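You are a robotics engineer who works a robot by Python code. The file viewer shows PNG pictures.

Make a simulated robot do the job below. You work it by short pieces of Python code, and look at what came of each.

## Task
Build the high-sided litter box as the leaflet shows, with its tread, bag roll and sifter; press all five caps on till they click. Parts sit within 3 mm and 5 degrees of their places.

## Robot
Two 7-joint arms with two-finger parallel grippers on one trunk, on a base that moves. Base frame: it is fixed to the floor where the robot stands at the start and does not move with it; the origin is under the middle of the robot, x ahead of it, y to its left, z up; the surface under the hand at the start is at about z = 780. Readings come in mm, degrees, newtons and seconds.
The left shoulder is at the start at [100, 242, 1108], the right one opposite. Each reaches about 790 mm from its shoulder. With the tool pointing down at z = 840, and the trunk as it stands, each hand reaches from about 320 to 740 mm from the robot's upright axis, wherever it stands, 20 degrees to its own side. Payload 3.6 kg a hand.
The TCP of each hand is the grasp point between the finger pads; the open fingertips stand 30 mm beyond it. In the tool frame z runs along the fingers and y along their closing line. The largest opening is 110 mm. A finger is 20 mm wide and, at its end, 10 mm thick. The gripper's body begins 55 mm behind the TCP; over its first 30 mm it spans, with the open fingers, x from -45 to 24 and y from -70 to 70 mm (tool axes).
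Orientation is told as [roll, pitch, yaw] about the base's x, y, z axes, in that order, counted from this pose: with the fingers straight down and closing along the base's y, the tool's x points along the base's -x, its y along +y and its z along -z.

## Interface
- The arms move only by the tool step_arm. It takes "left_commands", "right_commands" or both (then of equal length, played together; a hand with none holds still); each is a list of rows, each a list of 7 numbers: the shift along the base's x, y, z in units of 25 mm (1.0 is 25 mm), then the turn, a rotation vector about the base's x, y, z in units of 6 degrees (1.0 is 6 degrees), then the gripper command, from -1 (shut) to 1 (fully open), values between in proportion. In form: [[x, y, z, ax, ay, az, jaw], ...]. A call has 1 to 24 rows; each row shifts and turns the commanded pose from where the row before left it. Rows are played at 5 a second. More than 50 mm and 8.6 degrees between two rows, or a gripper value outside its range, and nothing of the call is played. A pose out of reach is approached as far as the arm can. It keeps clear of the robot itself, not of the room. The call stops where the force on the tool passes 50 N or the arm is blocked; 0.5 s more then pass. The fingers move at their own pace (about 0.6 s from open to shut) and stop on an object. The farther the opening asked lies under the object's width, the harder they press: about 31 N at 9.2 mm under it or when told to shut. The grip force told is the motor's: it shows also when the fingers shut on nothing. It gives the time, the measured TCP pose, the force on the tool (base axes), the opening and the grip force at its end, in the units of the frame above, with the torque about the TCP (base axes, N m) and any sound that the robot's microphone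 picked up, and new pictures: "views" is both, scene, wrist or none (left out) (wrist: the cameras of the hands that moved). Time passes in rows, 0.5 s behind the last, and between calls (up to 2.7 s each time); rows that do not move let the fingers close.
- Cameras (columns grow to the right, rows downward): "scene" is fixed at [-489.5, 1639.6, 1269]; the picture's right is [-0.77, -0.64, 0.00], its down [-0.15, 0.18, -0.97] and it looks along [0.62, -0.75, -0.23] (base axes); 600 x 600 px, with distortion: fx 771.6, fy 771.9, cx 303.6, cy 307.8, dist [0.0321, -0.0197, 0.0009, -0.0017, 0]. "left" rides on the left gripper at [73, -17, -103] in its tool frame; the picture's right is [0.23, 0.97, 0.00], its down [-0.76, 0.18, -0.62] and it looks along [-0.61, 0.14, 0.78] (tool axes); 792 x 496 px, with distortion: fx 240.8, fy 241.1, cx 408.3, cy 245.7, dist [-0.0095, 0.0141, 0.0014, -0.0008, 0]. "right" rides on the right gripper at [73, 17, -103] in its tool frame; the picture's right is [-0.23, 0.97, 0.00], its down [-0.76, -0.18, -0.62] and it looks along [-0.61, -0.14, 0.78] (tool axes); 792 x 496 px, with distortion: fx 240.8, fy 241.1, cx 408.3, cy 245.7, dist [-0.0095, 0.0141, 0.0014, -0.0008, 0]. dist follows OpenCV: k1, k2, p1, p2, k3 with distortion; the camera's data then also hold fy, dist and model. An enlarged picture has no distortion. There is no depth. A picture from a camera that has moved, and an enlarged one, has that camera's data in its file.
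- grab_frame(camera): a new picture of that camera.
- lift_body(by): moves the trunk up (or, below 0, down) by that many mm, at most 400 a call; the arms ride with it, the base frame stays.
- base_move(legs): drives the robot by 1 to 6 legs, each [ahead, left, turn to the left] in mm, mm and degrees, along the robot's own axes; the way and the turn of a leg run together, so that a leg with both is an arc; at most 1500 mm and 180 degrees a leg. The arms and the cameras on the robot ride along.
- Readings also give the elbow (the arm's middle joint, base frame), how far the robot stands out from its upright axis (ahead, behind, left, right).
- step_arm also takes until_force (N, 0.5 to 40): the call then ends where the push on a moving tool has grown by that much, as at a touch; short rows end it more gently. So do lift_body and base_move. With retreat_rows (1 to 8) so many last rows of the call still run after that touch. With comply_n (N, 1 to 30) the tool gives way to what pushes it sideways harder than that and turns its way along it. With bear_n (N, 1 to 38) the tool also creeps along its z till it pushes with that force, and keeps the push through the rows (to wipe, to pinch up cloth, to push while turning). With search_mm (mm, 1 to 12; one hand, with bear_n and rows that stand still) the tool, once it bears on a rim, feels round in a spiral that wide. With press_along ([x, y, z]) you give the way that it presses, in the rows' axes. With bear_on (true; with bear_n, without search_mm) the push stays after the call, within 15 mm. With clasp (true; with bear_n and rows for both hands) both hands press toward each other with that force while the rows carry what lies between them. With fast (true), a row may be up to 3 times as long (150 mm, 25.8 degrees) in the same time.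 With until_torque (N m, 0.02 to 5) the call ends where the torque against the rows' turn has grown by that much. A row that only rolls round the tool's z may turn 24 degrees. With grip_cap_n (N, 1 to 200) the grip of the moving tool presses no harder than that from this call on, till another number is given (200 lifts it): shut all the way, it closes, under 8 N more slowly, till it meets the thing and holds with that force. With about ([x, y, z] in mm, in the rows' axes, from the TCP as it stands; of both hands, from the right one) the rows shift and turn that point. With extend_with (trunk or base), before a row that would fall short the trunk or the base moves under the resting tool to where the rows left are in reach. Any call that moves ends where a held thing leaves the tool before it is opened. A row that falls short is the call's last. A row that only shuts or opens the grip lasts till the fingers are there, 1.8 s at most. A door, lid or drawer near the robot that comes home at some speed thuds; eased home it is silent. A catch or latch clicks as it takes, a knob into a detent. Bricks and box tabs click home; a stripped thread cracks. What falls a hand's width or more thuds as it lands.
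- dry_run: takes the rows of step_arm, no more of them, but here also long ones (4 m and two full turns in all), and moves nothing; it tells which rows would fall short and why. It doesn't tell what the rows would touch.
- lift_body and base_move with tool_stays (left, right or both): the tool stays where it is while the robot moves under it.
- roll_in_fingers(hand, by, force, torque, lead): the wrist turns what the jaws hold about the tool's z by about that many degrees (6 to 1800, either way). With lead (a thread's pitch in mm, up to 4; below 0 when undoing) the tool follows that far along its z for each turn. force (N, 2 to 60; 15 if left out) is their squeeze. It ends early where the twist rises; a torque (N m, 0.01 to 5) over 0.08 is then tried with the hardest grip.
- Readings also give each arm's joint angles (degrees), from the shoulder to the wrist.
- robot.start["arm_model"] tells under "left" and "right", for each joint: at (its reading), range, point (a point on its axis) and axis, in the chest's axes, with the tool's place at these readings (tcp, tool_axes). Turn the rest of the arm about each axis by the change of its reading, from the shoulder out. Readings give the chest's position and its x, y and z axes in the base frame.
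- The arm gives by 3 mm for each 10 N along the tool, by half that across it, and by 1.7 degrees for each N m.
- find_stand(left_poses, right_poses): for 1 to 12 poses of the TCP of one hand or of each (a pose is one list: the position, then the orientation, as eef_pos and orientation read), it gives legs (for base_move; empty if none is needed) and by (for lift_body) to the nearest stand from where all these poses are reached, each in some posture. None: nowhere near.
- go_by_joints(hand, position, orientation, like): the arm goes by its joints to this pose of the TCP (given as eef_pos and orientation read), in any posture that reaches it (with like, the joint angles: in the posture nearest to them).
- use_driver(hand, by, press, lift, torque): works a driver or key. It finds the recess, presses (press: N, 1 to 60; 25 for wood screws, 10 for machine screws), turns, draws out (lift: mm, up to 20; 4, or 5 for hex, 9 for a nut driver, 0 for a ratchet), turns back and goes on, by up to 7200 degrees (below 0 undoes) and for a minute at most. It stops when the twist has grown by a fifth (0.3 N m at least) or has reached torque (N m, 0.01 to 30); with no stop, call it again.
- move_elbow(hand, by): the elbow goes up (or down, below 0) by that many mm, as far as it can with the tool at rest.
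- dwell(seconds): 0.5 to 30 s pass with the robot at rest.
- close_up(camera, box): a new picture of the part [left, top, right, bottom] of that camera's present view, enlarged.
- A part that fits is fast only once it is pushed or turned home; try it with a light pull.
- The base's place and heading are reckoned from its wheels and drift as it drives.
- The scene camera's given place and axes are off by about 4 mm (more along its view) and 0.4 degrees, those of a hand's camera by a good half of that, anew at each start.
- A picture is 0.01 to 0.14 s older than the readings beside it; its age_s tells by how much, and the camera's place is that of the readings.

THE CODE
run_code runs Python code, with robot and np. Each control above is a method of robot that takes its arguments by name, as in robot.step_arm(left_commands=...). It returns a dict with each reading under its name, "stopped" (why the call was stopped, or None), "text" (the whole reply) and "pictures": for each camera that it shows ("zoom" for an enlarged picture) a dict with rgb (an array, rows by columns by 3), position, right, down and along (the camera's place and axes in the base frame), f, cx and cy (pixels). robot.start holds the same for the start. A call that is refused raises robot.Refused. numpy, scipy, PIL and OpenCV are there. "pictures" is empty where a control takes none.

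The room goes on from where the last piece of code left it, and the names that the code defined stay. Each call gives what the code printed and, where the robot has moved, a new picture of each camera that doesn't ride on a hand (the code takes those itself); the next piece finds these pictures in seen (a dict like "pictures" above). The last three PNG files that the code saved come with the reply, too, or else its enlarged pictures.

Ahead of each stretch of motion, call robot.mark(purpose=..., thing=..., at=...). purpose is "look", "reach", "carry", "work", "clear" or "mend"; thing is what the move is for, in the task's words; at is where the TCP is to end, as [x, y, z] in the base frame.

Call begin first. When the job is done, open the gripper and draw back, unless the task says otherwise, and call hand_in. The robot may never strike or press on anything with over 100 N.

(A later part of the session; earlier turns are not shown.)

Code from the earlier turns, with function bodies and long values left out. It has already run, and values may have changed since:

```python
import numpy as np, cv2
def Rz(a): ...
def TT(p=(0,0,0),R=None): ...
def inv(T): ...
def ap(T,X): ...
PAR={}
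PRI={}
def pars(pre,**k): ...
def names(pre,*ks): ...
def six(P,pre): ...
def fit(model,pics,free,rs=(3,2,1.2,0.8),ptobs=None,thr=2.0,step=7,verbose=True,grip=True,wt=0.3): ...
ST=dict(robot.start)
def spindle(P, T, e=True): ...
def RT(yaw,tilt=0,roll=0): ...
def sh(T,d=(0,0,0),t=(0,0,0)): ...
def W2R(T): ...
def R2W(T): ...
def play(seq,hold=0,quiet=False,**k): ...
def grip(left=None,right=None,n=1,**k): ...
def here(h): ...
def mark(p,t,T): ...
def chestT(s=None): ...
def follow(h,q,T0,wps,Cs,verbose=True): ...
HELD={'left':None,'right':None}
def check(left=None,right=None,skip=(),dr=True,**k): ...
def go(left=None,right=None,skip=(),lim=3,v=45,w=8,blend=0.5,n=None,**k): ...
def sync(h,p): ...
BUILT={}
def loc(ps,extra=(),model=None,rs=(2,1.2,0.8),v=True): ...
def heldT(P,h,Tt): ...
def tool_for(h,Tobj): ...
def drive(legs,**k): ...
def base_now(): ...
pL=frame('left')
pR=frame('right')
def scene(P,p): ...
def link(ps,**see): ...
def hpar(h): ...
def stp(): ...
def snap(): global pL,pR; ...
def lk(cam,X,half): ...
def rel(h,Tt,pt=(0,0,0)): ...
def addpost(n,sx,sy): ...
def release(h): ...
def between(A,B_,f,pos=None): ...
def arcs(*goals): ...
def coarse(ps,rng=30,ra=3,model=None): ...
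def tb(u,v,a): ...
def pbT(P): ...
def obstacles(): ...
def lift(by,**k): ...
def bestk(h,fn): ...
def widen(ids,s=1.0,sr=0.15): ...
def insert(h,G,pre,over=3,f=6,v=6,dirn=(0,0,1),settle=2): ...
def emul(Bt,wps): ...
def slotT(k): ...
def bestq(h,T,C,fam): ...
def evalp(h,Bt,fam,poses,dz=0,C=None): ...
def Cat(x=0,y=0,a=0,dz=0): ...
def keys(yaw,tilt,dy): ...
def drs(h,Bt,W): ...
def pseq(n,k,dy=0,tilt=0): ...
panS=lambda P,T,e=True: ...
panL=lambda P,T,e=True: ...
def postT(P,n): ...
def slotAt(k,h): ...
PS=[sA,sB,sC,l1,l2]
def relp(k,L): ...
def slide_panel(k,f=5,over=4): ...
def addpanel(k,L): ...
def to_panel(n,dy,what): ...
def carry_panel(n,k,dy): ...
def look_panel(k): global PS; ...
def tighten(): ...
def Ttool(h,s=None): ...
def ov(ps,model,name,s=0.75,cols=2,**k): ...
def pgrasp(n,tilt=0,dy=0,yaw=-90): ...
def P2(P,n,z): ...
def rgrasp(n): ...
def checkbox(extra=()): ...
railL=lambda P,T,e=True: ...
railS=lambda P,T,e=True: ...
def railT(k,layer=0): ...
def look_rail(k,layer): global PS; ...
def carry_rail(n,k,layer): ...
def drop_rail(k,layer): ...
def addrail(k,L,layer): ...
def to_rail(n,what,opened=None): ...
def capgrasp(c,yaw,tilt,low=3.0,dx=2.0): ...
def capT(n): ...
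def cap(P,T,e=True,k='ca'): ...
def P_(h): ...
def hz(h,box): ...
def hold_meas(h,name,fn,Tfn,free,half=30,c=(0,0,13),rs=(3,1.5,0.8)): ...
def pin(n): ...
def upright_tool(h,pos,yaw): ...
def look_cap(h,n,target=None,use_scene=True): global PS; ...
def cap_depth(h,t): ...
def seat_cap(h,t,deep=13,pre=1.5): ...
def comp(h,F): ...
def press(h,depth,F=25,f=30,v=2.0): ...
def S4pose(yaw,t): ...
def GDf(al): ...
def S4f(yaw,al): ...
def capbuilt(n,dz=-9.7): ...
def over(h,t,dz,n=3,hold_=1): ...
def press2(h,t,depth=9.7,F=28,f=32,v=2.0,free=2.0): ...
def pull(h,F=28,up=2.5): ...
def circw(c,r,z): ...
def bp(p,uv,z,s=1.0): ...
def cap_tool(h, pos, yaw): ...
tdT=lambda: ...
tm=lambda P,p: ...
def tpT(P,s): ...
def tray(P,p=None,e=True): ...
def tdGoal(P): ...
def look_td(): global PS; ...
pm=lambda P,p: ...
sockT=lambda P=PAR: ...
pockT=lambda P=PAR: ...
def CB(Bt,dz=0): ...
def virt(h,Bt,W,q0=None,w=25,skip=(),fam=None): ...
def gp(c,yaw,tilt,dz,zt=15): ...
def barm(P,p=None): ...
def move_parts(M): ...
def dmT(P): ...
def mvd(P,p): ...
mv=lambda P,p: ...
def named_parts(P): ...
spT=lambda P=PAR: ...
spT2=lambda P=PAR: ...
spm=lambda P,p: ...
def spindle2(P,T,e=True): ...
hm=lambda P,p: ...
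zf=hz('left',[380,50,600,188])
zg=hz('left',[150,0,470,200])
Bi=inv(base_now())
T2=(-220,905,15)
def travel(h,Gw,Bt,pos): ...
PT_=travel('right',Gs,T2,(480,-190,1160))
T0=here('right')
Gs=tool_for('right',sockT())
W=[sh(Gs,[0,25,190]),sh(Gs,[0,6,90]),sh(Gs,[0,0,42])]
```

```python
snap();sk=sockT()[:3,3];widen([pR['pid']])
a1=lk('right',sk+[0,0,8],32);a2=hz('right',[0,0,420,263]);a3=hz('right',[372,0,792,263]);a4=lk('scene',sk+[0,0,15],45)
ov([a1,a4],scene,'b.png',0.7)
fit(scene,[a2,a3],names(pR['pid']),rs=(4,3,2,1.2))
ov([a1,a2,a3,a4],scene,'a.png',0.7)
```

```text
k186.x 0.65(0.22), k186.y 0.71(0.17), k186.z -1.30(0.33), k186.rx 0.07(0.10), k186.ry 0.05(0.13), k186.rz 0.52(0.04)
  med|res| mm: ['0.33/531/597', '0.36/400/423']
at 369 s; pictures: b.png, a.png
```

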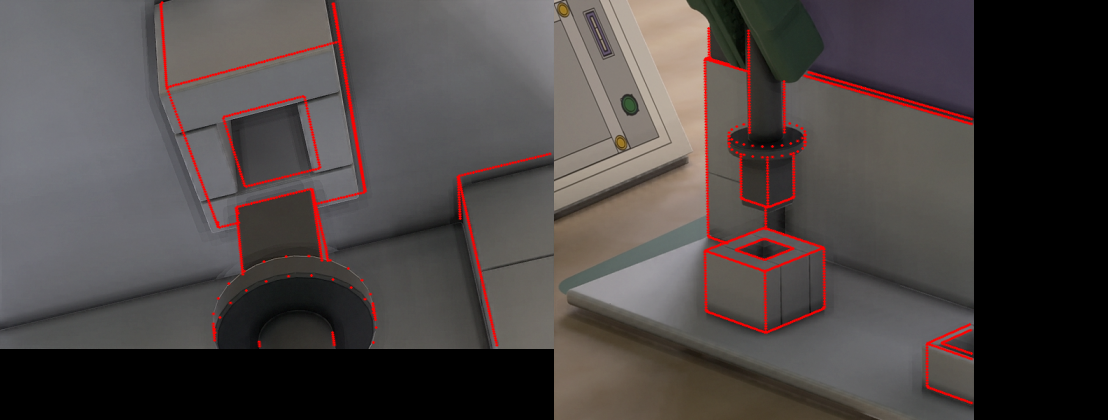

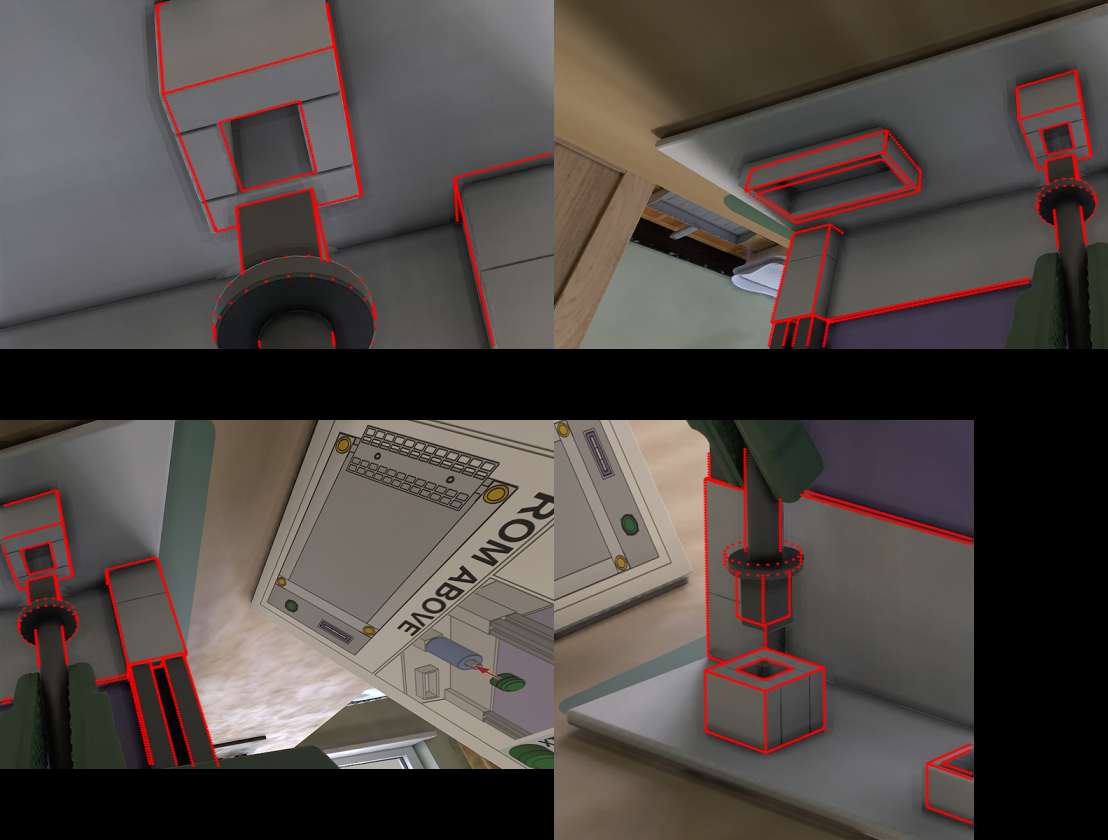

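```python
pk=pockT()[:3,3];a5=lk('right',pk+[0,0,10],45);a6=lk('scene',pk+[0,0,10],60)
shelf=['tr.'+k for k in('sx','sy','sH','sw','sh','hx','hy','hl','hw','hH','ht')]
for k in shelf: PRI[k]=(PAR[k],1.0)
PAR['tr.sh']=14.5
fit(scene,[a1,a2,a3,a4,a5,a6],names(pR['pid'])+hpar('right')+shelf+['te.w','te.l'],rs=(1.5,1.0,0.6),step=7,thr=1.5);sync('right',pR)
rel('right',sockT(),(0,0,-PAR['te.l']));ov([a1,a4,a5,a6],scene,'a.png',0.7)
```

```text
k186.x 1.53(0.20), k186.y -0.01(0.17), k186.z -1.32(0.28), k186.rx 0.11(0.08), k186.ry 0.04(0.11), k186.rz 0.11(0.05), hright.x 0.88(0.42), hright.y 0.17(0.38), hright.z 0.92(0.33), hright.rx 0.76(0.66), hright.ry -0.31(0.48), hright.rz 0.52(0.84), tr.sx 70.34(0.12), tr.sy 220.34(0.21), tr.sH 810.19(0.15), tr.sw 31.16(0.11), tr.sh 15.11(0.19), tr.hx -65.18(0.16), tr.hy 217.30(0.16), tr.hl 89.07(0.26), tr.hw 29.10(0.19), tr.hH 802.59(0.10), tr.ht 3.46(0.15), te.w 13.68(0.16), te.l 21.15(0.34)
  med|res| mm: ['0.08/451/458', '0.15/515/599', '0.14/404/418', '0.13/431/509', '0.10/351/548', '0.11/437/489']
right point off [ 0.69 -2.34 17.7 ] rot [-0.93  0.31 -0.26]
at 369 s; pictures: a.png
```

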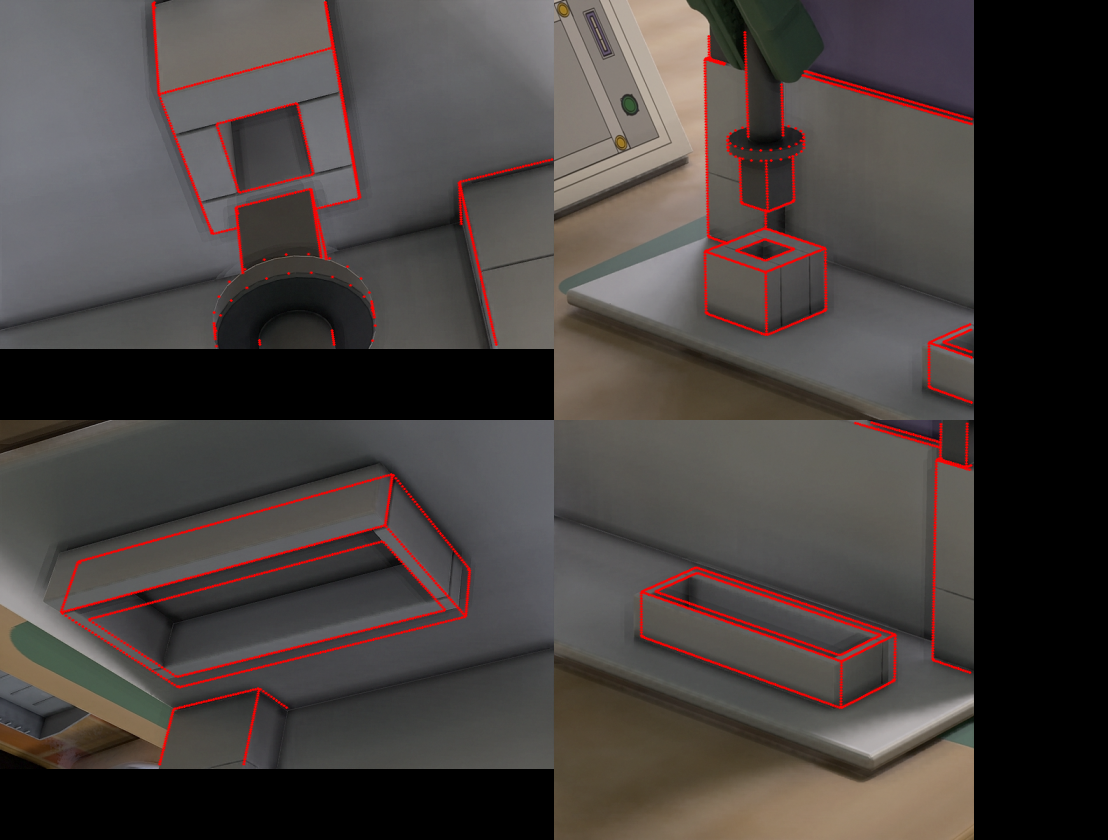

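```python
PAR['tr.hy']=220.4;PAR['tr.hx']=-68;PAR['tr.hH']=802.5
for k in ('tr.hx','tr.hy','tr.hl','tr.hw'): PRI[k]=(PAR[k],2)
fit(scene,[a5,a6],['tr.'+k for k in('hx','hy','hl','hw','hH','ht')],rs=(1.8,1.2,0.7),step=6,thr=1.2)
fit(scene,[a1,a2,a3,a4,a5,a6],names(pR['pid'])+hpar('right')+shelf+['te.w','te.l'],rs=(0.8,0.6),step=7,thr=1.5);sync('right',pR)
rel('right',sockT(),(0,0,-PAR['te.l']));ov([a1,a4,a5,a6],scene,'a.png',0.7)
```

```text
tr.hx -68.55(0.15), tr.hy 220.58(0.08), tr.hl 89.13(0.28), tr.hw 28.92(0.13), tr.hH 802.45(0.09), tr.ht 3.38(0.10)
  med|res| mm: ['0.08/595/648', '0.13/509/568']
  k186.x 1.52(0.20), k186.y -0.03(0.17), k186.z -1.24(0.27), k186.rx 0.13(0.08), k186.ry 0.10(0.10), k186.rz 0.05(0.04), hright.x 1.01(0.41), hright.y 0.09(0.37), hright.z 0.95(0.33), hright.rx 0.57(0.63), hright.ry -0.43(0.46), hright.rz 0.28(0.81), tr.sx 70.24(0.11), tr.sy 220.53(0.20), tr.sH 810.28(0.14), tr.sw 31.12(0.11), tr.sh 15.11(0.19), tr.hx -68.74(0.18), tr.hy 220.58(0.13), tr.hl 89.08(0.29), tr.hw 28.90(0.13), tr.hH 802.47(0.10), tr.ht 3.37(0.10), te.w 13.70(0.16), te.l 21.15(0.31)
  med|res| mm: ['0.07/455/457', '0.15/541/605', '0.13/406/417', '0.13/431/505', '0.07/500/554', '0.11/406/488']
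right point off [ 0.73 -2.57 17.46] rot [-0.98  0.32  0.08]
at 369 s; pictures: a.png
```

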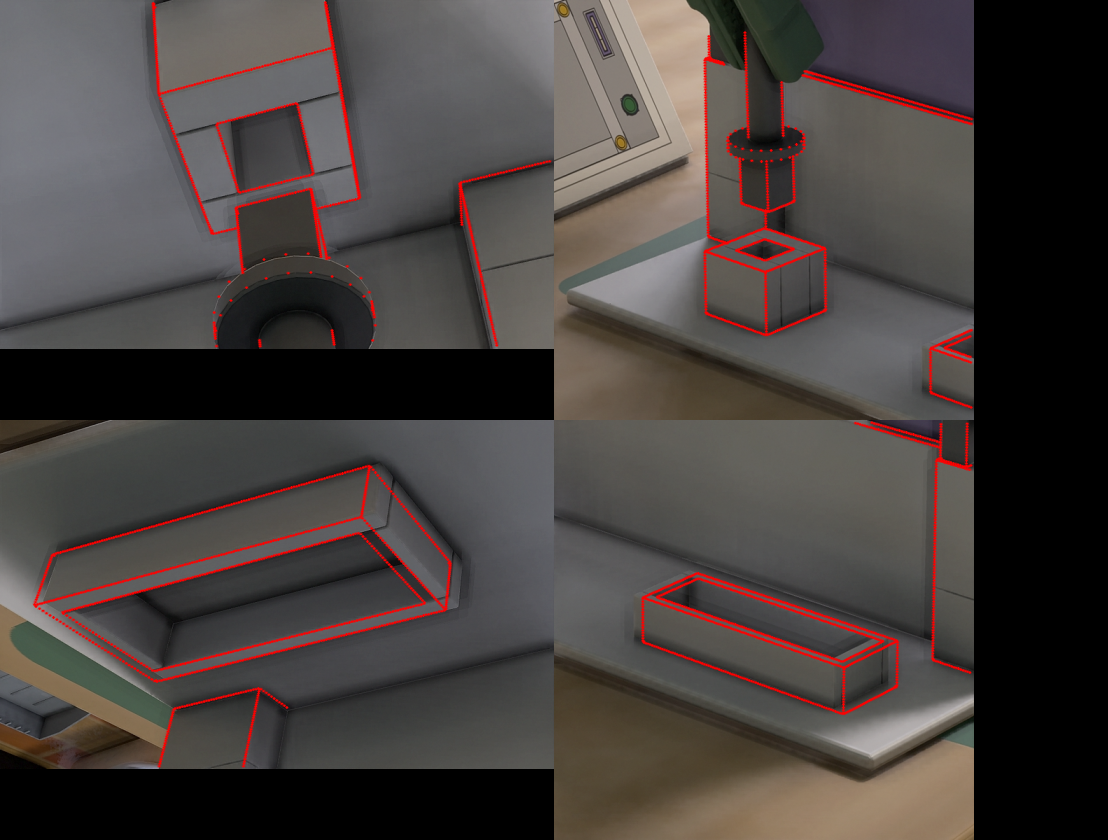

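```python
PAR['tr.hx']=-65.2;PRI['tr.hx']=(-65.2,1)
fit(scene,[a5,a6],['tr.'+k for k in('hx','hy','hl','hw','hH','ht')],rs=(1.2,0.7),step=6,thr=1.2)
ov([a5,a6],scene,'b.png',0.7)
Gs=tool_for('right',sockT())
r=play({'right':[(W2R(between(here('right'),sh(Gs,[0,0,PAR['te.l']+3.5]),f)),-1.) for f in(0.35,0.7,0.92,1,1)]})
```

```text
tr.hx -65.24(0.11), tr.hy 220.58(0.07), tr.hl 89.01(0.23), tr.hw 28.95(0.12), tr.hH 802.47(0.08), tr.ht 3.46(0.09)
  med|res| mm: ['0.09/637/649', '0.13/549/566']
t 369.7 stop None
 R pos [254.7, 808.2, 896.5] ori [-0.2, -30.1, -87.1] F [-0.4, 0.1, -0.7] M [-0.01, -0.02, -0.01] open 11.9 grip 31.4 elbow [144, 670, 1193]
  right joints allow a turn about the tool's z of: [240.0, -120.0]
at 370 s; pictures: scene, b.png
```

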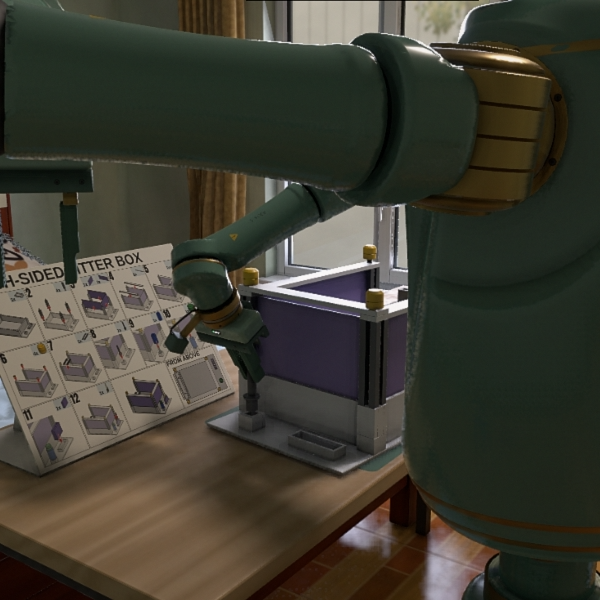

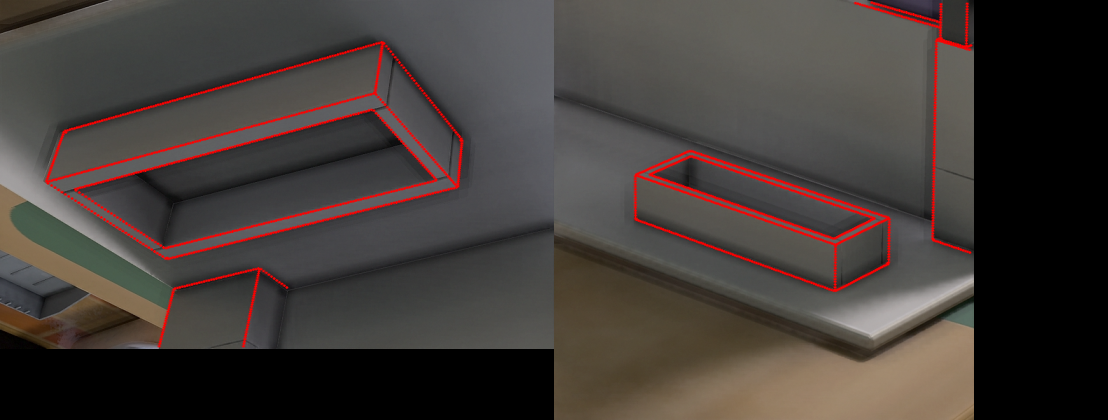

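```python
def look_sh(h,X,half=32,extra=(),scene_half=45,nm='a.png'):
    global PS
    snap();p=P_(h);widen([p['pid']])
    a1=lk(h,X,half);a2=hz(h,[0,0,420,263]);a3=hz(h,[372,0,792,263]);a4=lk('scene',X,scene_half);PS=[a1,a2,a3,a4]
    fit(scene,PS,names(p['pid']),rs=(4,2.5,1.5),step=9,verbose=False)
    fit(scene,PS,names(p['pid'])+(hpar(h) if HELD[h] else [])+list(extra),rs=(1.0,0.6),step=7,thr=1.5);sync(h,p)
    ov([a1,a4],scene,nm,0.7)
sk=sockT()[:3,3];look_sh('right',sk+[0,0,8]);rel('right',sockT(),(0,0,-PAR['te.l']))
```

```text
k188.x -0.75(0.17), k188.y 0.75(0.11), k188.z -0.33(0.21), k188.rx 0.12(0.07), k188.ry -0.01(0.12), k188.rz -0.00(0.03), hright.x 0.95(0.39), hright.y -0.13(0.32), hright.z 0.96(0.28), hright.rx 0.41(0.60), hright.ry -0.35(0.40), hright.rz 0.54(0.82)
  med|res| mm: ['0.05/473/473', '0.13/533/575', '0.14/376/387', '0.17/405/467']
right point off [ 0.57 -0.35  5.47] rot [-0.38  0.06 -0.07]
at 370 s; pictures: a.png
```

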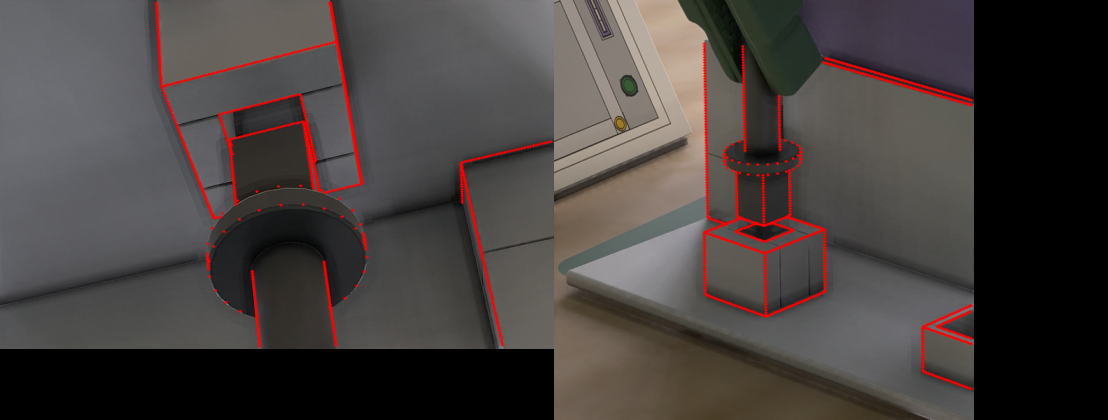

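```python
Gs=tool_for('right',sockT())
r=play({'right':[(W2R(sh(Gs,[0,0,PAR['te.l']+d])),-1.) for d in(3.5,2,2)]})
look_sh('right',sk+[0,0,8]);rel('right',sockT(),(0,0,-PAR['te.l']))
D=ap(inv(sockT())@heldT(PAR,'right',here('right')),(0,0,-PAR['te.l']))
if np.abs(D[:2]).max()<0.75:
    Gs=tool_for('right',sockT())
    r=insert('right',Gs,PAR['te.l']+1,over=3,f=5,v=3,settle=1)
    look_sh('right',sk+[0,0,8]);rel('right',sockT())
```

```text
t 370.6 stop None
 R pos [256.1, 808.6, 894.0] ori [0.2, -29.8, -87.3] F [-0.4, 0.6, 0.0] M [0.04, -0.01, 0.0] open 11.9 grip 31.2 elbow [142, 669, 1190]
  right joints allow a turn about the tool's z of: [240.0, -130.0]
  k190.x 1.58(0.17), k190.y 0.59(0.10), k190.z -2.47(0.21), k190.rx 0.07(0.07), k190.ry 0.09(0.12), k190.rz 0.04(0.03), hright.x 0.78(0.39), hright.y -0.09(0.31), hright.z 0.74(0.28), hright.rx 0.37(0.59), hright.ry -0.08(0.41), hright.rz 0.38(0.79)
  med|res| mm: ['0.05/477/477', '0.15/512/560', '0.15/363/379', '0.17/412/459']
right point off [1.08 0.82 2.19] rot [ 0.34 -0.17  0.06]
at 371 s; pictures: scene, a.png
```

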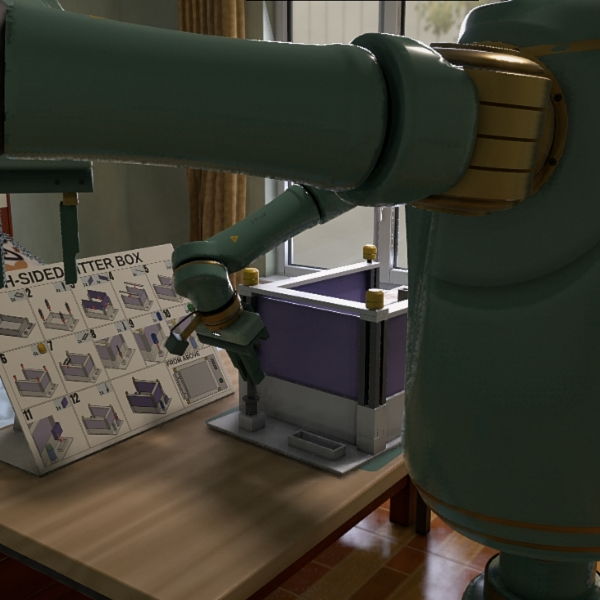

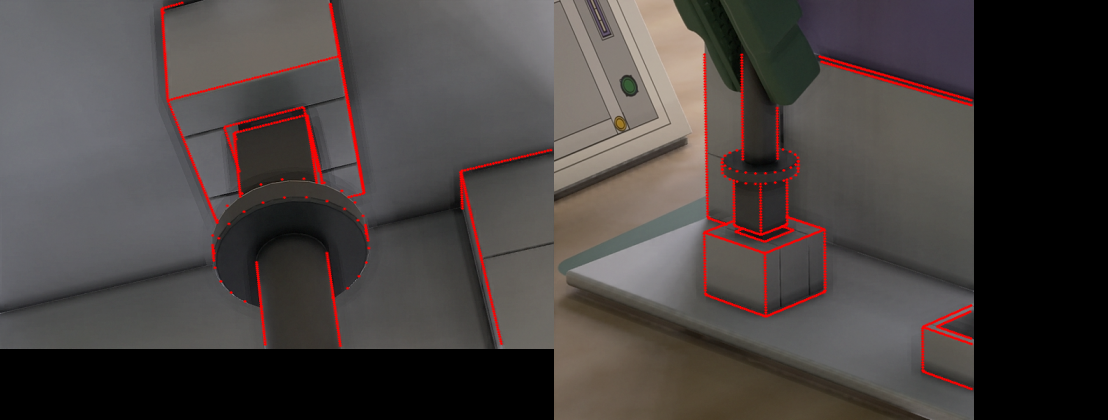

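```python
def ins_pt(h,Tgoal,pt,gap=1.0,over=3,f=5,v=3,settle=1):
    # translate only: bring held point pt over its goal, then go down until the held frame reaches Tgoal
    T=heldT(PAR,h,here(h));d=ap(Tgoal,pt)-ap(T,pt);G=sh(here(h),d)
    return insert(h,G,-d[2]-gap,over=over,f=f,v=v,settle=settle)
r=ins_pt('right',sockT(),(0,0,-PAR['te.l']),gap=0.7)
look_sh('right',sk+[0,0,8]);rel('right',sockT())
```

```text
(right off its aim by 3.3 mm 0.2 deg; aim reset)
t 373.6 stop stopped in row 11 (right hand): the force on the tool changed by as much as was asked; the commanded pose now lies on the row's line, as far along as the tool got
 R pos [254.0, 809.1, 869.3] ori [0.3, -29.8, -87.2] F [0.2, -1.0, 2.0] M [-0.01, -0.01, 0.04] open 11.9 grip 30.2 elbow [138, 676, 1175]
  right joints allow a turn about the tool's z of: [240.0, -130.0] | stopped in row 11 (right hand): the force on the tool changed by as much as was asked; the commanded pose now lies on the row's line, as far along as the tool got
 left to go [-0.6 -1.4 -0. ]
  k192.x 1.63(0.15), k192.y 0.29(0.09), k192.z -0.91(0.20), k192.rx 0.10(0.07), k192.ry 0.06(0.12), k192.rz 0.01(0.04), hright.x 0.29(0.56), hright.y -0.08(0.46), hright.z 0.83(0.34), hright.rx 0.14(1.12), hright.ry 0.28(0.69), hright.rz -0.28(2.01)
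  med|res| mm: ['0.08/384/385', '0.16/388/422', '0.15/302/317', '0.17/334/384']
right point off [-0.43  0.17  0.09] rot [ 0.61 -0.02  0.77]
at 374 s; pictures: scene, a.png
```

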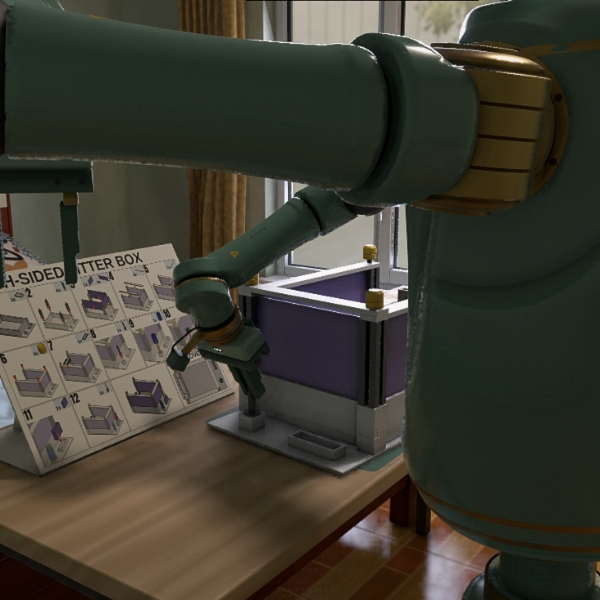

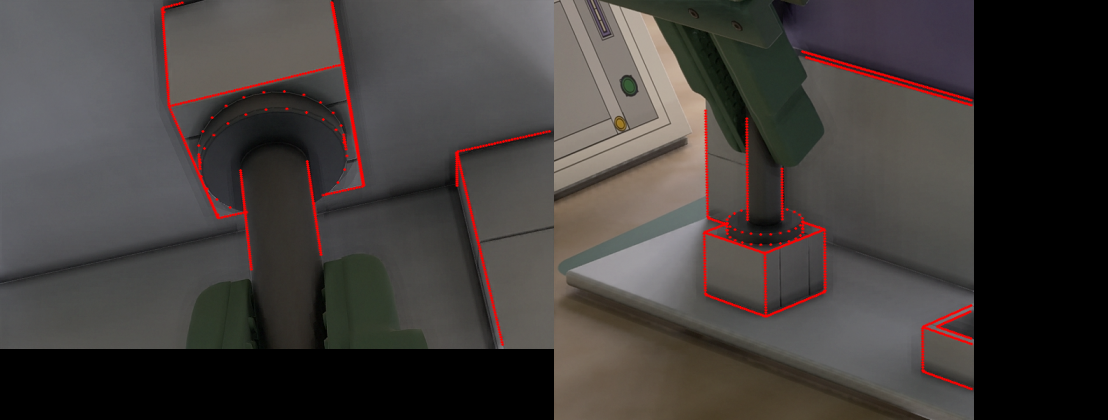

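```python
release('right');pars('sb',x=(0,0.7),y=(0,0.7),z=(0,0.2),rx=(0,1),ry=(0,1),rz=(0,0.01))
sbT=lambda P=PAR:sockT(P)@six(P,'sb')
BUILT['SP']=lambda P:spindle(P,sbT(P))
X3=(-165,165,5)
roT=lambda P=PAR:TT((P['ro.x'],P['ro.y'],P['zb']));gcT=lambda P=PAR:TT((P['gc.x'],P['gc.y'],P['zb']))
GR=gp(roT()[:3,3],-50,30,38,zt=12);GG=capgrasp(gcT()[:3,3],-55,45,low=3)
virt('right',X3,[sh(GR,[-100,100,300]),sh(GR,t=(0,0,-80)),GR],w=55,skip=('ro',))
virt('left',X3,[TT((250,450,1150),RT(-45,0)),sh(GG,[0,120,250]),sh(GG,t=(0,0,-80)),GG],w=50,skip=('gc',))
GG2=capgrasp(sk+[0,0,66],-55,45,low=3);bn=base_now();Bt=(bn[0,3],bn[1,3],14.4)
virt('left',Bt,[here('left'),sh(GG2,[-60,120,120]),sh(GG2,[0,0,25]),GG2],w=32,skip=())
T0=here('right');PT_=travel('right',GR,X3,(470,-200,1150))
mark('clear','spindle',sh(T0,[0,20,80]))
grip(right=36,n=2)
W=[(sh(T0,t=(0,0,-50)),40),(sh(T0,[0,45,190]),50),(PT_,56)]
seq,d,ok=check(right=W);print(d,ok)
print(drs('right',X3,[sh(GR,t=(0,0,-80)),GR]),drs('left',X3,[sh(GG,[0,120,250]),sh(GG,t=(0,0,-80)),GG]))
```

```text
clear right (9 rows): finger-board 17@8, body-ho 23@8, finger-table 25@8 | q [80, 41, -119, 62, -137, 58, -94] margin 20
      elbow [ 163. -234. 1180.] wrist [ 378. -161. 1000.] err 0.0
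 clear left (18 rows): arm-C4 -42@14, arm-S4 -27@15, arm-Rnear -22@16, arm-Wnear -4@15, finger-board 3@17, finger-table 10@17 | q [48, -1, -95, 77, 27, -47, 54] margin 17
      elbow [  46.  389. 1004.] wrist [143. 122. 952.] err 0.0
 clear left (16 rows): finger-SP 10@15, body-Rend 18@14, finger-Wend 28@14, body-Wend 31@15, finger-tray 41@15, finger-S2 45@15 | q [63, -12, -84, 54, 71, -42, 7] margin 11
      elbow [  42. 1129. 1102.] wrist [ 233.  920. 1042.] err 0.0
t 375.0 stop None
 R pos [253.9, 806.4, 870.0] ori [0.2, -29.8, -87.2] F [0.1, 0.0, -0.8] M [0.0, -0.01, 0.0] open 35.9 grip 0.0 elbow [139, 673, 1175]
  right joints allow a turn about the tool's z of: [240.0, -130.0]
 clear right (12 rows): finger-SP 12@0, finger-tray 32@0, finger-S2 33@0, finger-Wend 43@0, body-S2 43@0, body-SP 52@0 | q [126, 30, -118, 112, -127, 110, -85] margin 28
12.23330599585509 True
every row is in reach every row is in reach
at 375 s; pictures: scene
```

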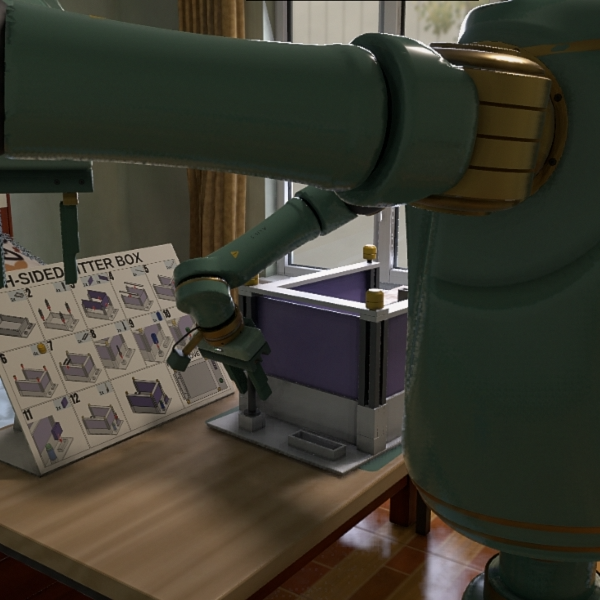

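```python
r=play(seq)
for X in[(-150,40,0),(-130,0,0),(-150,0,-10),(-170,60,-15),(-120,-30,0),(-190,60,10)]:
    print(X)
    virt('right',X,[sh(GR,[-100,100,300]),sh(GR,t=(0,0,-80)),GR],w=55,skip=('ro','board','table'))
    virt('left',X,[TT((X[0],X[1],0),Rz(X[2]))@inv(base_now())@here('left'),sh(GG,[0,100,250]),sh(GG,t=(0,0,-80)),GG],w=50,skip=('gc','board','table'))
```

```text
t 377.9 stop None
 R pos [220.4, 830.0, 1148.3] ori [-0.4, -29.9, -37.0] F [0.1, 0.6, 0.0] M [0.04, 0.01, 0.05] open 56.2 grip 0.0 elbow [119, 605, 1376]
  right joints allow a turn about the tool's z of: [280.0, -90.0]
(-150, 40, 0)
 clear right (9 rows): body-ho 23@8 | q [82, 22, -123, 63, -138, 68, -85] margin 22
      elbow [ 191. -293. 1177.] wrist [ 378. -161. 1000.] err 0.0
 clear left (15 rows): arm-C4 -31@13, arm-Rnear -20@14, arm-S4 -19@14, arm-Wnear 3@14, finger-si 57@14 | q [43, 26, -89, 102, 23, -48, 54] margin 2
      elbow [  43.  389. 1001.] wrist [143. 121. 952.] err 0.0
(-130, 0, 0)
 clear right (9 rows): body-ho 23@8 | q [83, 19, -125, 68, -140, 72, -79] margin 21
      elbow [ 217. -318. 1182.] wrist [ 378. -161. 1000.] err 0.0
 clear left (15 rows): arm-C4 -26@14, arm-Rnear -14@14, arm-S4 -14@14, arm-Wnear 9@14, finger-si 57@14 | q [39, 34, -88, 109, 20, -46, 53] margin 0
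      elbow [  41.  387. 1008.] wrist [143. 121. 952.] err 0.0
(-150, 0, -10)
 clear right (9 rows): body-ho 23@8 | q [77, -1, -120, 38, -133, 68, -98] margin 22
      elbow [ 152. -265. 1149.] wrist [ 378. -161. 1000.] err 0.0
 clear left (15 rows): arm-C4 -32@14, arm-S4 -15@14, arm-Rnear -2@14, arm-Wnear 16@14, finger-si 57@14 | q [39, 42, -89, 113, 12, -47, 66] margin 0
      elbow [  75.  393. 1027.] wrist [143. 122. 952.] err 0.0
(-170, 60, -15)
 clear right (9 rows): body-ho 23@8 | q [72, -8, -115, 18, -127, 58, -114] margin 15
      elbow [  94. -141. 1118.] wrist [ 356. -145.  995.] err 32.8
 clear left (15 rows): arm-C4 -31@14, arm-S4 -16@14, arm-Rnear -8@14, arm-Wnear 12@14, finger-si 57@14 | q [42, 37, -90, 108, 13, -52, 73] margin 0
      elbow [ 100.  401. 1016.] wrist [143. 122. 952.] err 0.0
(-120, -30, 0)
 clear right (9 rows): body-ho 23@8 | q [84, 15, -125, 69, -140, 75, -76] margin 21
      elbow [ 231. -330. 1183.] wrist [ 378. -161. 1000.] err 0.0
 clear left (15 rows): arm-C4 -17@14, arm-S4 -4@14, arm-Rnear -4@14, arm-Wnear 20@14, finger-si 57@14 | q [37, 39, -88, 112, 18, -44, 51] margin 0
      elbow [  36.  382. 1018.] wrist [143. 121. 952.] err 0.0
(-190, 60, 10)
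 clear right (9 rows): body-ho 23@8 | q [81, 35, -121, 64, -138, 66, -86] margin 22
      elbow [ 186. -280. 1181.] wrist [ 378. -161. 1000.] err 0.0
 clear left (17 rows): arm-C4 16@12, arm-Rnear 25@14, arm-S4 29@14, arm-Wnear 50@14, finger-si 57@16 | q [47, 11, -88, 85, 38, -42, 33] margin 20
      elbow [  -8.  363. 1004.] wrist [143. 121. 952.] err 0.0
at 378 s; pictures: scene
```

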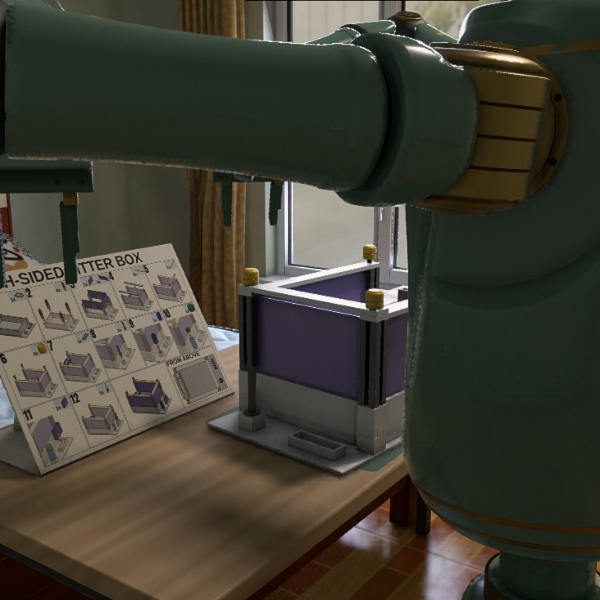

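```python
for X,hd in[((-200,30,15),-45),((-200,30,15),-25),((-210,60,20),-30),((-220,30,15),-35),((-200,-20,15),-35)]:
    print(X,hd);GG=capgrasp(gcT()[:3,3],hd,45,low=3)
    virt('right',X,[sh(GR,[-100,100,300]),sh(GR,t=(0,0,-80)),GR],w=55,skip=('ro','board','table'))
    virt('left',X,[TT((X[0],X[1],0),Rz(X[2]))@inv(base_now())@here('left'),sh(GG,[-20,90,220]),sh(GG,t=(0,0,-80)),GG],w=50,skip=('gc','board','table'))
    print('   ',drs('left',X,[sh(GG,[-20,90,220]),sh(GG,t=(0,0,-80)),GG]),drs('right',X,[sh(GR,t=(0,0,-80)),GR]))
```

```text
(-200, 30, 15) -45
 clear right (9 rows): body-ho 23@8 | q [82, 39, -121, 67, -139, 67, -82] margin 22
      elbow [ 199. -293. 1185.] wrist [ 378. -161. 1000.] err 0.0
 clear left (16 rows): arm-C4 52@10, finger-si 54@15 | q [47, 8, -90, 84, 31, -44, 45] margin 18
      elbow [ -41.  338. 1004.] wrist [123. 105. 952.] err 0.0
    every row is in reach every row is in reach
(-200, 30, 15) -25
 clear right (9 rows): body-ho 23@8 | q [82, 39, -121, 67, -139, 67, -82] margin 22
      elbow [ 199. -293. 1185.] wrist [ 378. -161. 1000.] err 0.0
 clear left (16 rows): arm-C4 46@11, finger-si 51@15, arm-Rnear 58@11, arm-S4 59@11 | q [50, 3, -99, 84, 19, -63, 86] margin 15
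      elbow [-46. 312. 996.] wrist [ 93.  62. 952.] err 0.0
    every row is in reach every row is in reach
(-210, 60, 20) -30
 clear right (9 rows): body-ho 23@8 | q [81, 49, -121, 70, -139, 65, -82] margin 19
      elbow [ 197. -282. 1191.] wrist [ 378. -161. 1000.] err 0.0
 clear left (18 rows): finger-si 51@17 | q [49, -6, -97, 74, 22, -53, 71] margin 17
      elbow [ -58.  311. 1007.] wrist [ 99.  73. 952.] err 0.0
    every row is in reach every row is in reach
(-220, 30, 15) -35
 clear right (9 rows): body-ho 23@8 | q [80, 36, -119, 59, -136, 66, -87] margin 23
      elbow [ 182. -279. 1176.] wrist [ 378. -161. 1000.] err 0.0
 clear left (16 rows): finger-si 52@15 | q [49, 5, -93, 80, 24, -49, 63] margin 20
      elbow [ -53.  320. 1006.] wrist [106.  85. 952.] err 0.0
    every row is in reach every row is in reach
(-200, -20, 15) -35
 clear right (9 rows): body-ho 23@8 | q [82, 32, -122, 65, -138, 71, -81] margin 23
      elbow [ 208. -310. 1181.] wrist [ 378. -161. 1000.] err 0.0
 clear left (15 rows): finger-si 52@14 | q [47, 15, -91, 90, 23, -50, 61] margin 15
      elbow [ -59.  317. 1001.] wrist [106.  85. 952.] err 0.0
    every row is in reach every row is in reach
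at 378 s; pictures: scene
```

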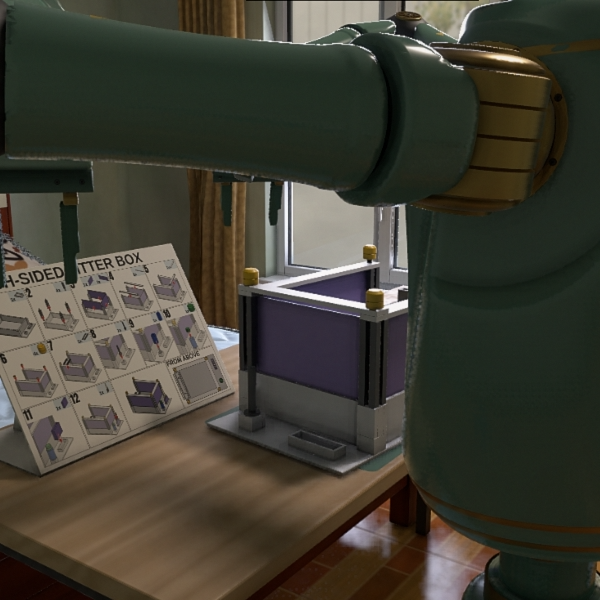

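```python
X3=(-220,30,15)
GR=gp(roT()[:3,3],-45,30,38,zt=12)
mark('reach','bag roll',GR)
r=drive(arcs(X3))
snap();coarse([pL,pR],45,3.6);fit(scene,[pR,pL],stp(),rs=(3,2))
ov([pL,pR],scene,'a.png',0.7);print(base_now()[:3,3],np.degrees(np.arctan2(base_now()[1,0],base_now()[0,0])))
```

```text
t 384.1 stop None
 L pos [94.9, 383.9, 1149.3] ori [0.2, 0.0, -28.5] F [-0.2, -0.2, 0.7] M [0.03, 0.03, 0.0] open 50.9 grip 0.0 elbow [-149, 537, 1288]
 R pos [273.8, -30.6, 1149.5] ori [-0.4, -29.9, -34.7] F [0.6, -0.5, 0.6] M [-0.03, 0.0, 0.01] open 56.2 grip 0.0 elbow [182, -256, 1377]
 base [-233.6, 0.5, 19.8] stands out [512.0, 319.0, 539.0, 456.0]
 coarse [ 21.92   3.   -15.    -0.6 ] median 7.11
 coarse [ 22.63   3.   -15.    -0.4 ] median 18.18
  st10.x 17.65(0.23), st10.y 14.17(0.28), st10.a -3.78(0.03)
  med|res| mm: ['1.38/184/203', '0.85/665/763']
[-215.95   14.67    0.  ] 16.017870518092582
at 384 s; pictures: scene, a.png
```

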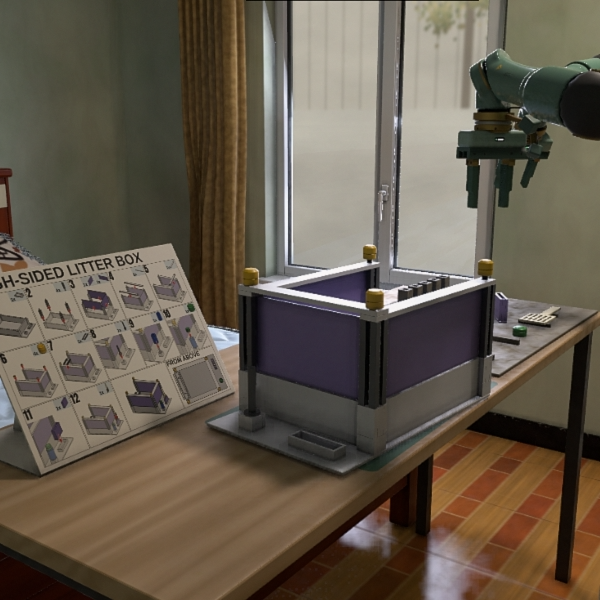

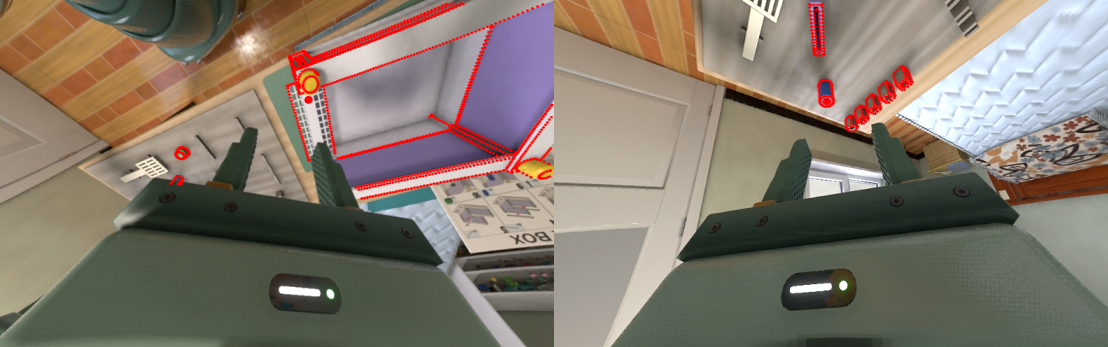

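```python
g1=lk('scene',sk+[0,0,35],50);g2=lk('scene',gcT()[:3,3]+[0,0,10],30)
fit(scene,[g1],['sb.x','sb.y','sb.rx','sb.ry'],rs=(1.5,1,0.7));ov([g1,g2],scene,'a.png',0.7)
GR=gp(roT()[:3,3],-55,30,42,zt=12);GG=capgrasp(gcT()[:3,3],-35,35,low=3.5)
L0=here('left');R0=here('right');PG=sh(GG,t=(0,0,-70));PR=sh(GR,t=(0,0,-75))
WL=[(between(L0,PG,0.55,pos=(150,190,1085)),52),(PG,52)];WR=[(between(R0,PR,0.5,pos=(365,-130,1030)),60),(PR,60)]
follow('left',np.array(ST['left_joint angles']),L0,[w[0] for w in WL]+[GG],R2W(chestT()))
follow('right',np.array(ST['right_joint angles']),R0,[w[0] for w in WR]+[GR],R2W(chestT()))
seq,d,ok=check(left=WL+[(GG,50)],right=WR+[(GR,58)],skip=('gc','ro'));print(d,ok)
```

```text
sb.x -0.27(0.38), sb.y -0.23(0.38), sb.rx 0.05(0.52), sb.ry -0.03(0.51)
  med|res| mm: ['0.18/583/607']
  wp 0 [ 93  36 -87 124 105 -92  67] minmargin 20 err 0.0 elbow [ -19  490 1254] low 1254
  wp 1 [ 51  11 -85  98  46 -74  60] minmargin 20 err 0.0 elbow [ -25  352 1046] low 1046
  wp 2 [ 46   2 -83  79  41 -62  48] minmargin 25 err 0.0 elbow [ -28  303 1028] low 1028
  wp 0 [ 110   39 -123  101 -138   98  -83] minmargin 24 err 0.1 elbow [ 194 -303 1312] low 1312
  wp 1 [  91   39 -122   77 -138   82  -81] minmargin 23 err 0.1 elbow [ 198 -300 1229] low 1229
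  wp 2 [  80   35 -119   60 -135   71  -84] minmargin 25 err 0.1 elbow [ 193 -283 1179] low 1179
 clear left (14 rows): finger-board 4@13, finger-table 11@13, finger-si 50@13 | q [51, 2, -90, 79, 42, -59, 54] margin 20
 clear right (14 rows): finger-board 21@13, body-ho 27@13, finger-table 29@13 | q [80, 35, -119, 60, -135, 71, -84] margin 23
3.5484411992590594 True
at 384 s; pictures: scene, a.png
```

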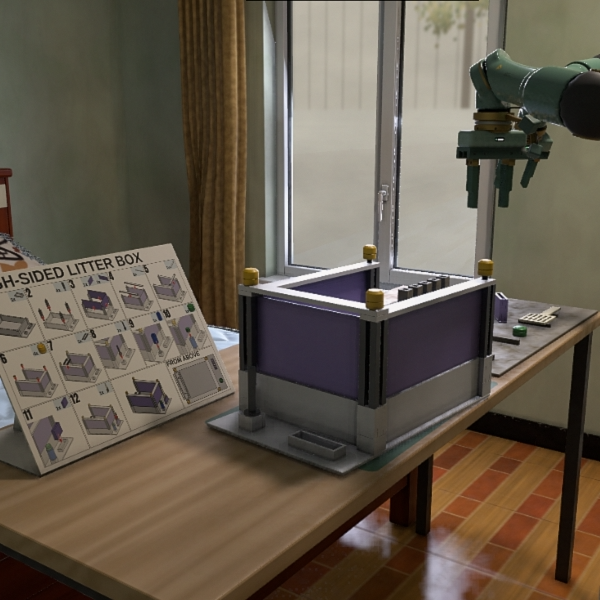

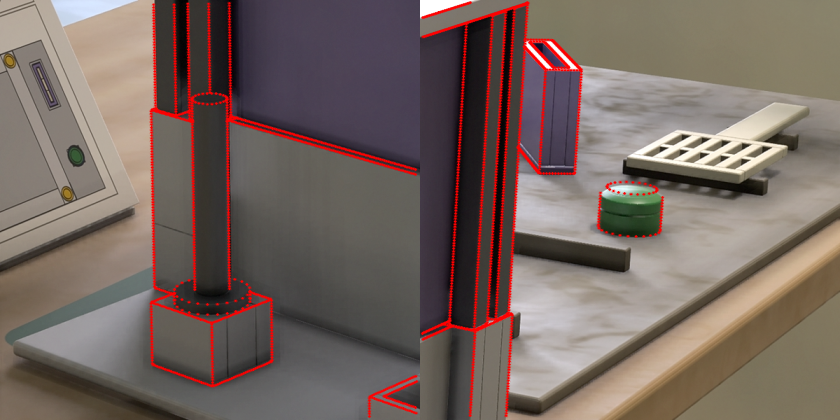

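```python
mark('reach','bag roll and green cap',GR)
r=go(left=WL,right=WR)
```

```text
clear left (12 rows): finger-gc 53@11 | q [55, 11, -90, 98, 47, -72, 63] margin 20
 clear right (12 rows): finger-ro 39@11 | q [91, 39, -122, 77, -138, 82, -80] margin 23
t 386.9 stop None
 L pos [166.1, 37.6, 880.2] ori [-0.2, -34.8, -31.1] F [-0.5, 0.5, -1.1] M [-0.01, -0.04, 0.02] open 50.9 grip 0.2 elbow [-53, 353, 1062]
 R pos [411.9, -175.7, 903.9] ori [-0.4, -29.8, -50.8] F [0.7, -0.2, 0.5] M [0.0, -0.01, 0.01] open 59.9 grip 0.0 elbow [195, -292, 1222]
  left joints allow a turn about the tool's z of: [300.0, -140.0] | right joints allow a turn about the tool's z of: [270.0, -100.0]
at 387 s; pictures: scene
```

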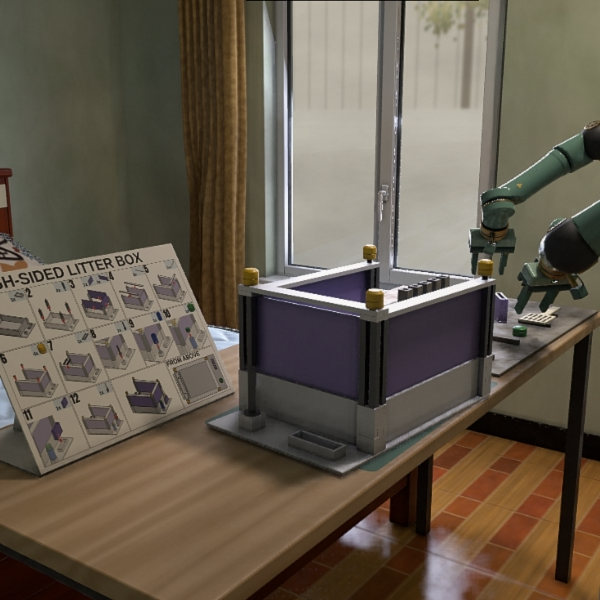

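```python
snap();gL=pL
c1=lk('left',gcT()[:3,3]+[0,0,10],35);c2=hz('left',[100,0,700,375]);r1=hz('right',[100,0,700,375]);r2=lk('right',roT()[:3,3]+[0,0,30],50)
widen([pL['pid'],pR['pid']])
loc([r1,r2],model=scene,rs=(6,4,2.5,1.5,1))
ov([c1,c2,r1,r2],scene,'a.png',0.7)
```

```text
k199.x -1.98(0.26), k199.y -0.24(0.23), k199.z -0.78(0.35), k199.rx -0.08(0.11), k199.ry -0.08(0.10), k199.rz -0.02(0.07)
  med|res| mm: ['0.17/257/257', '0.40/134/134']
at 387 s; pictures: a.png
```

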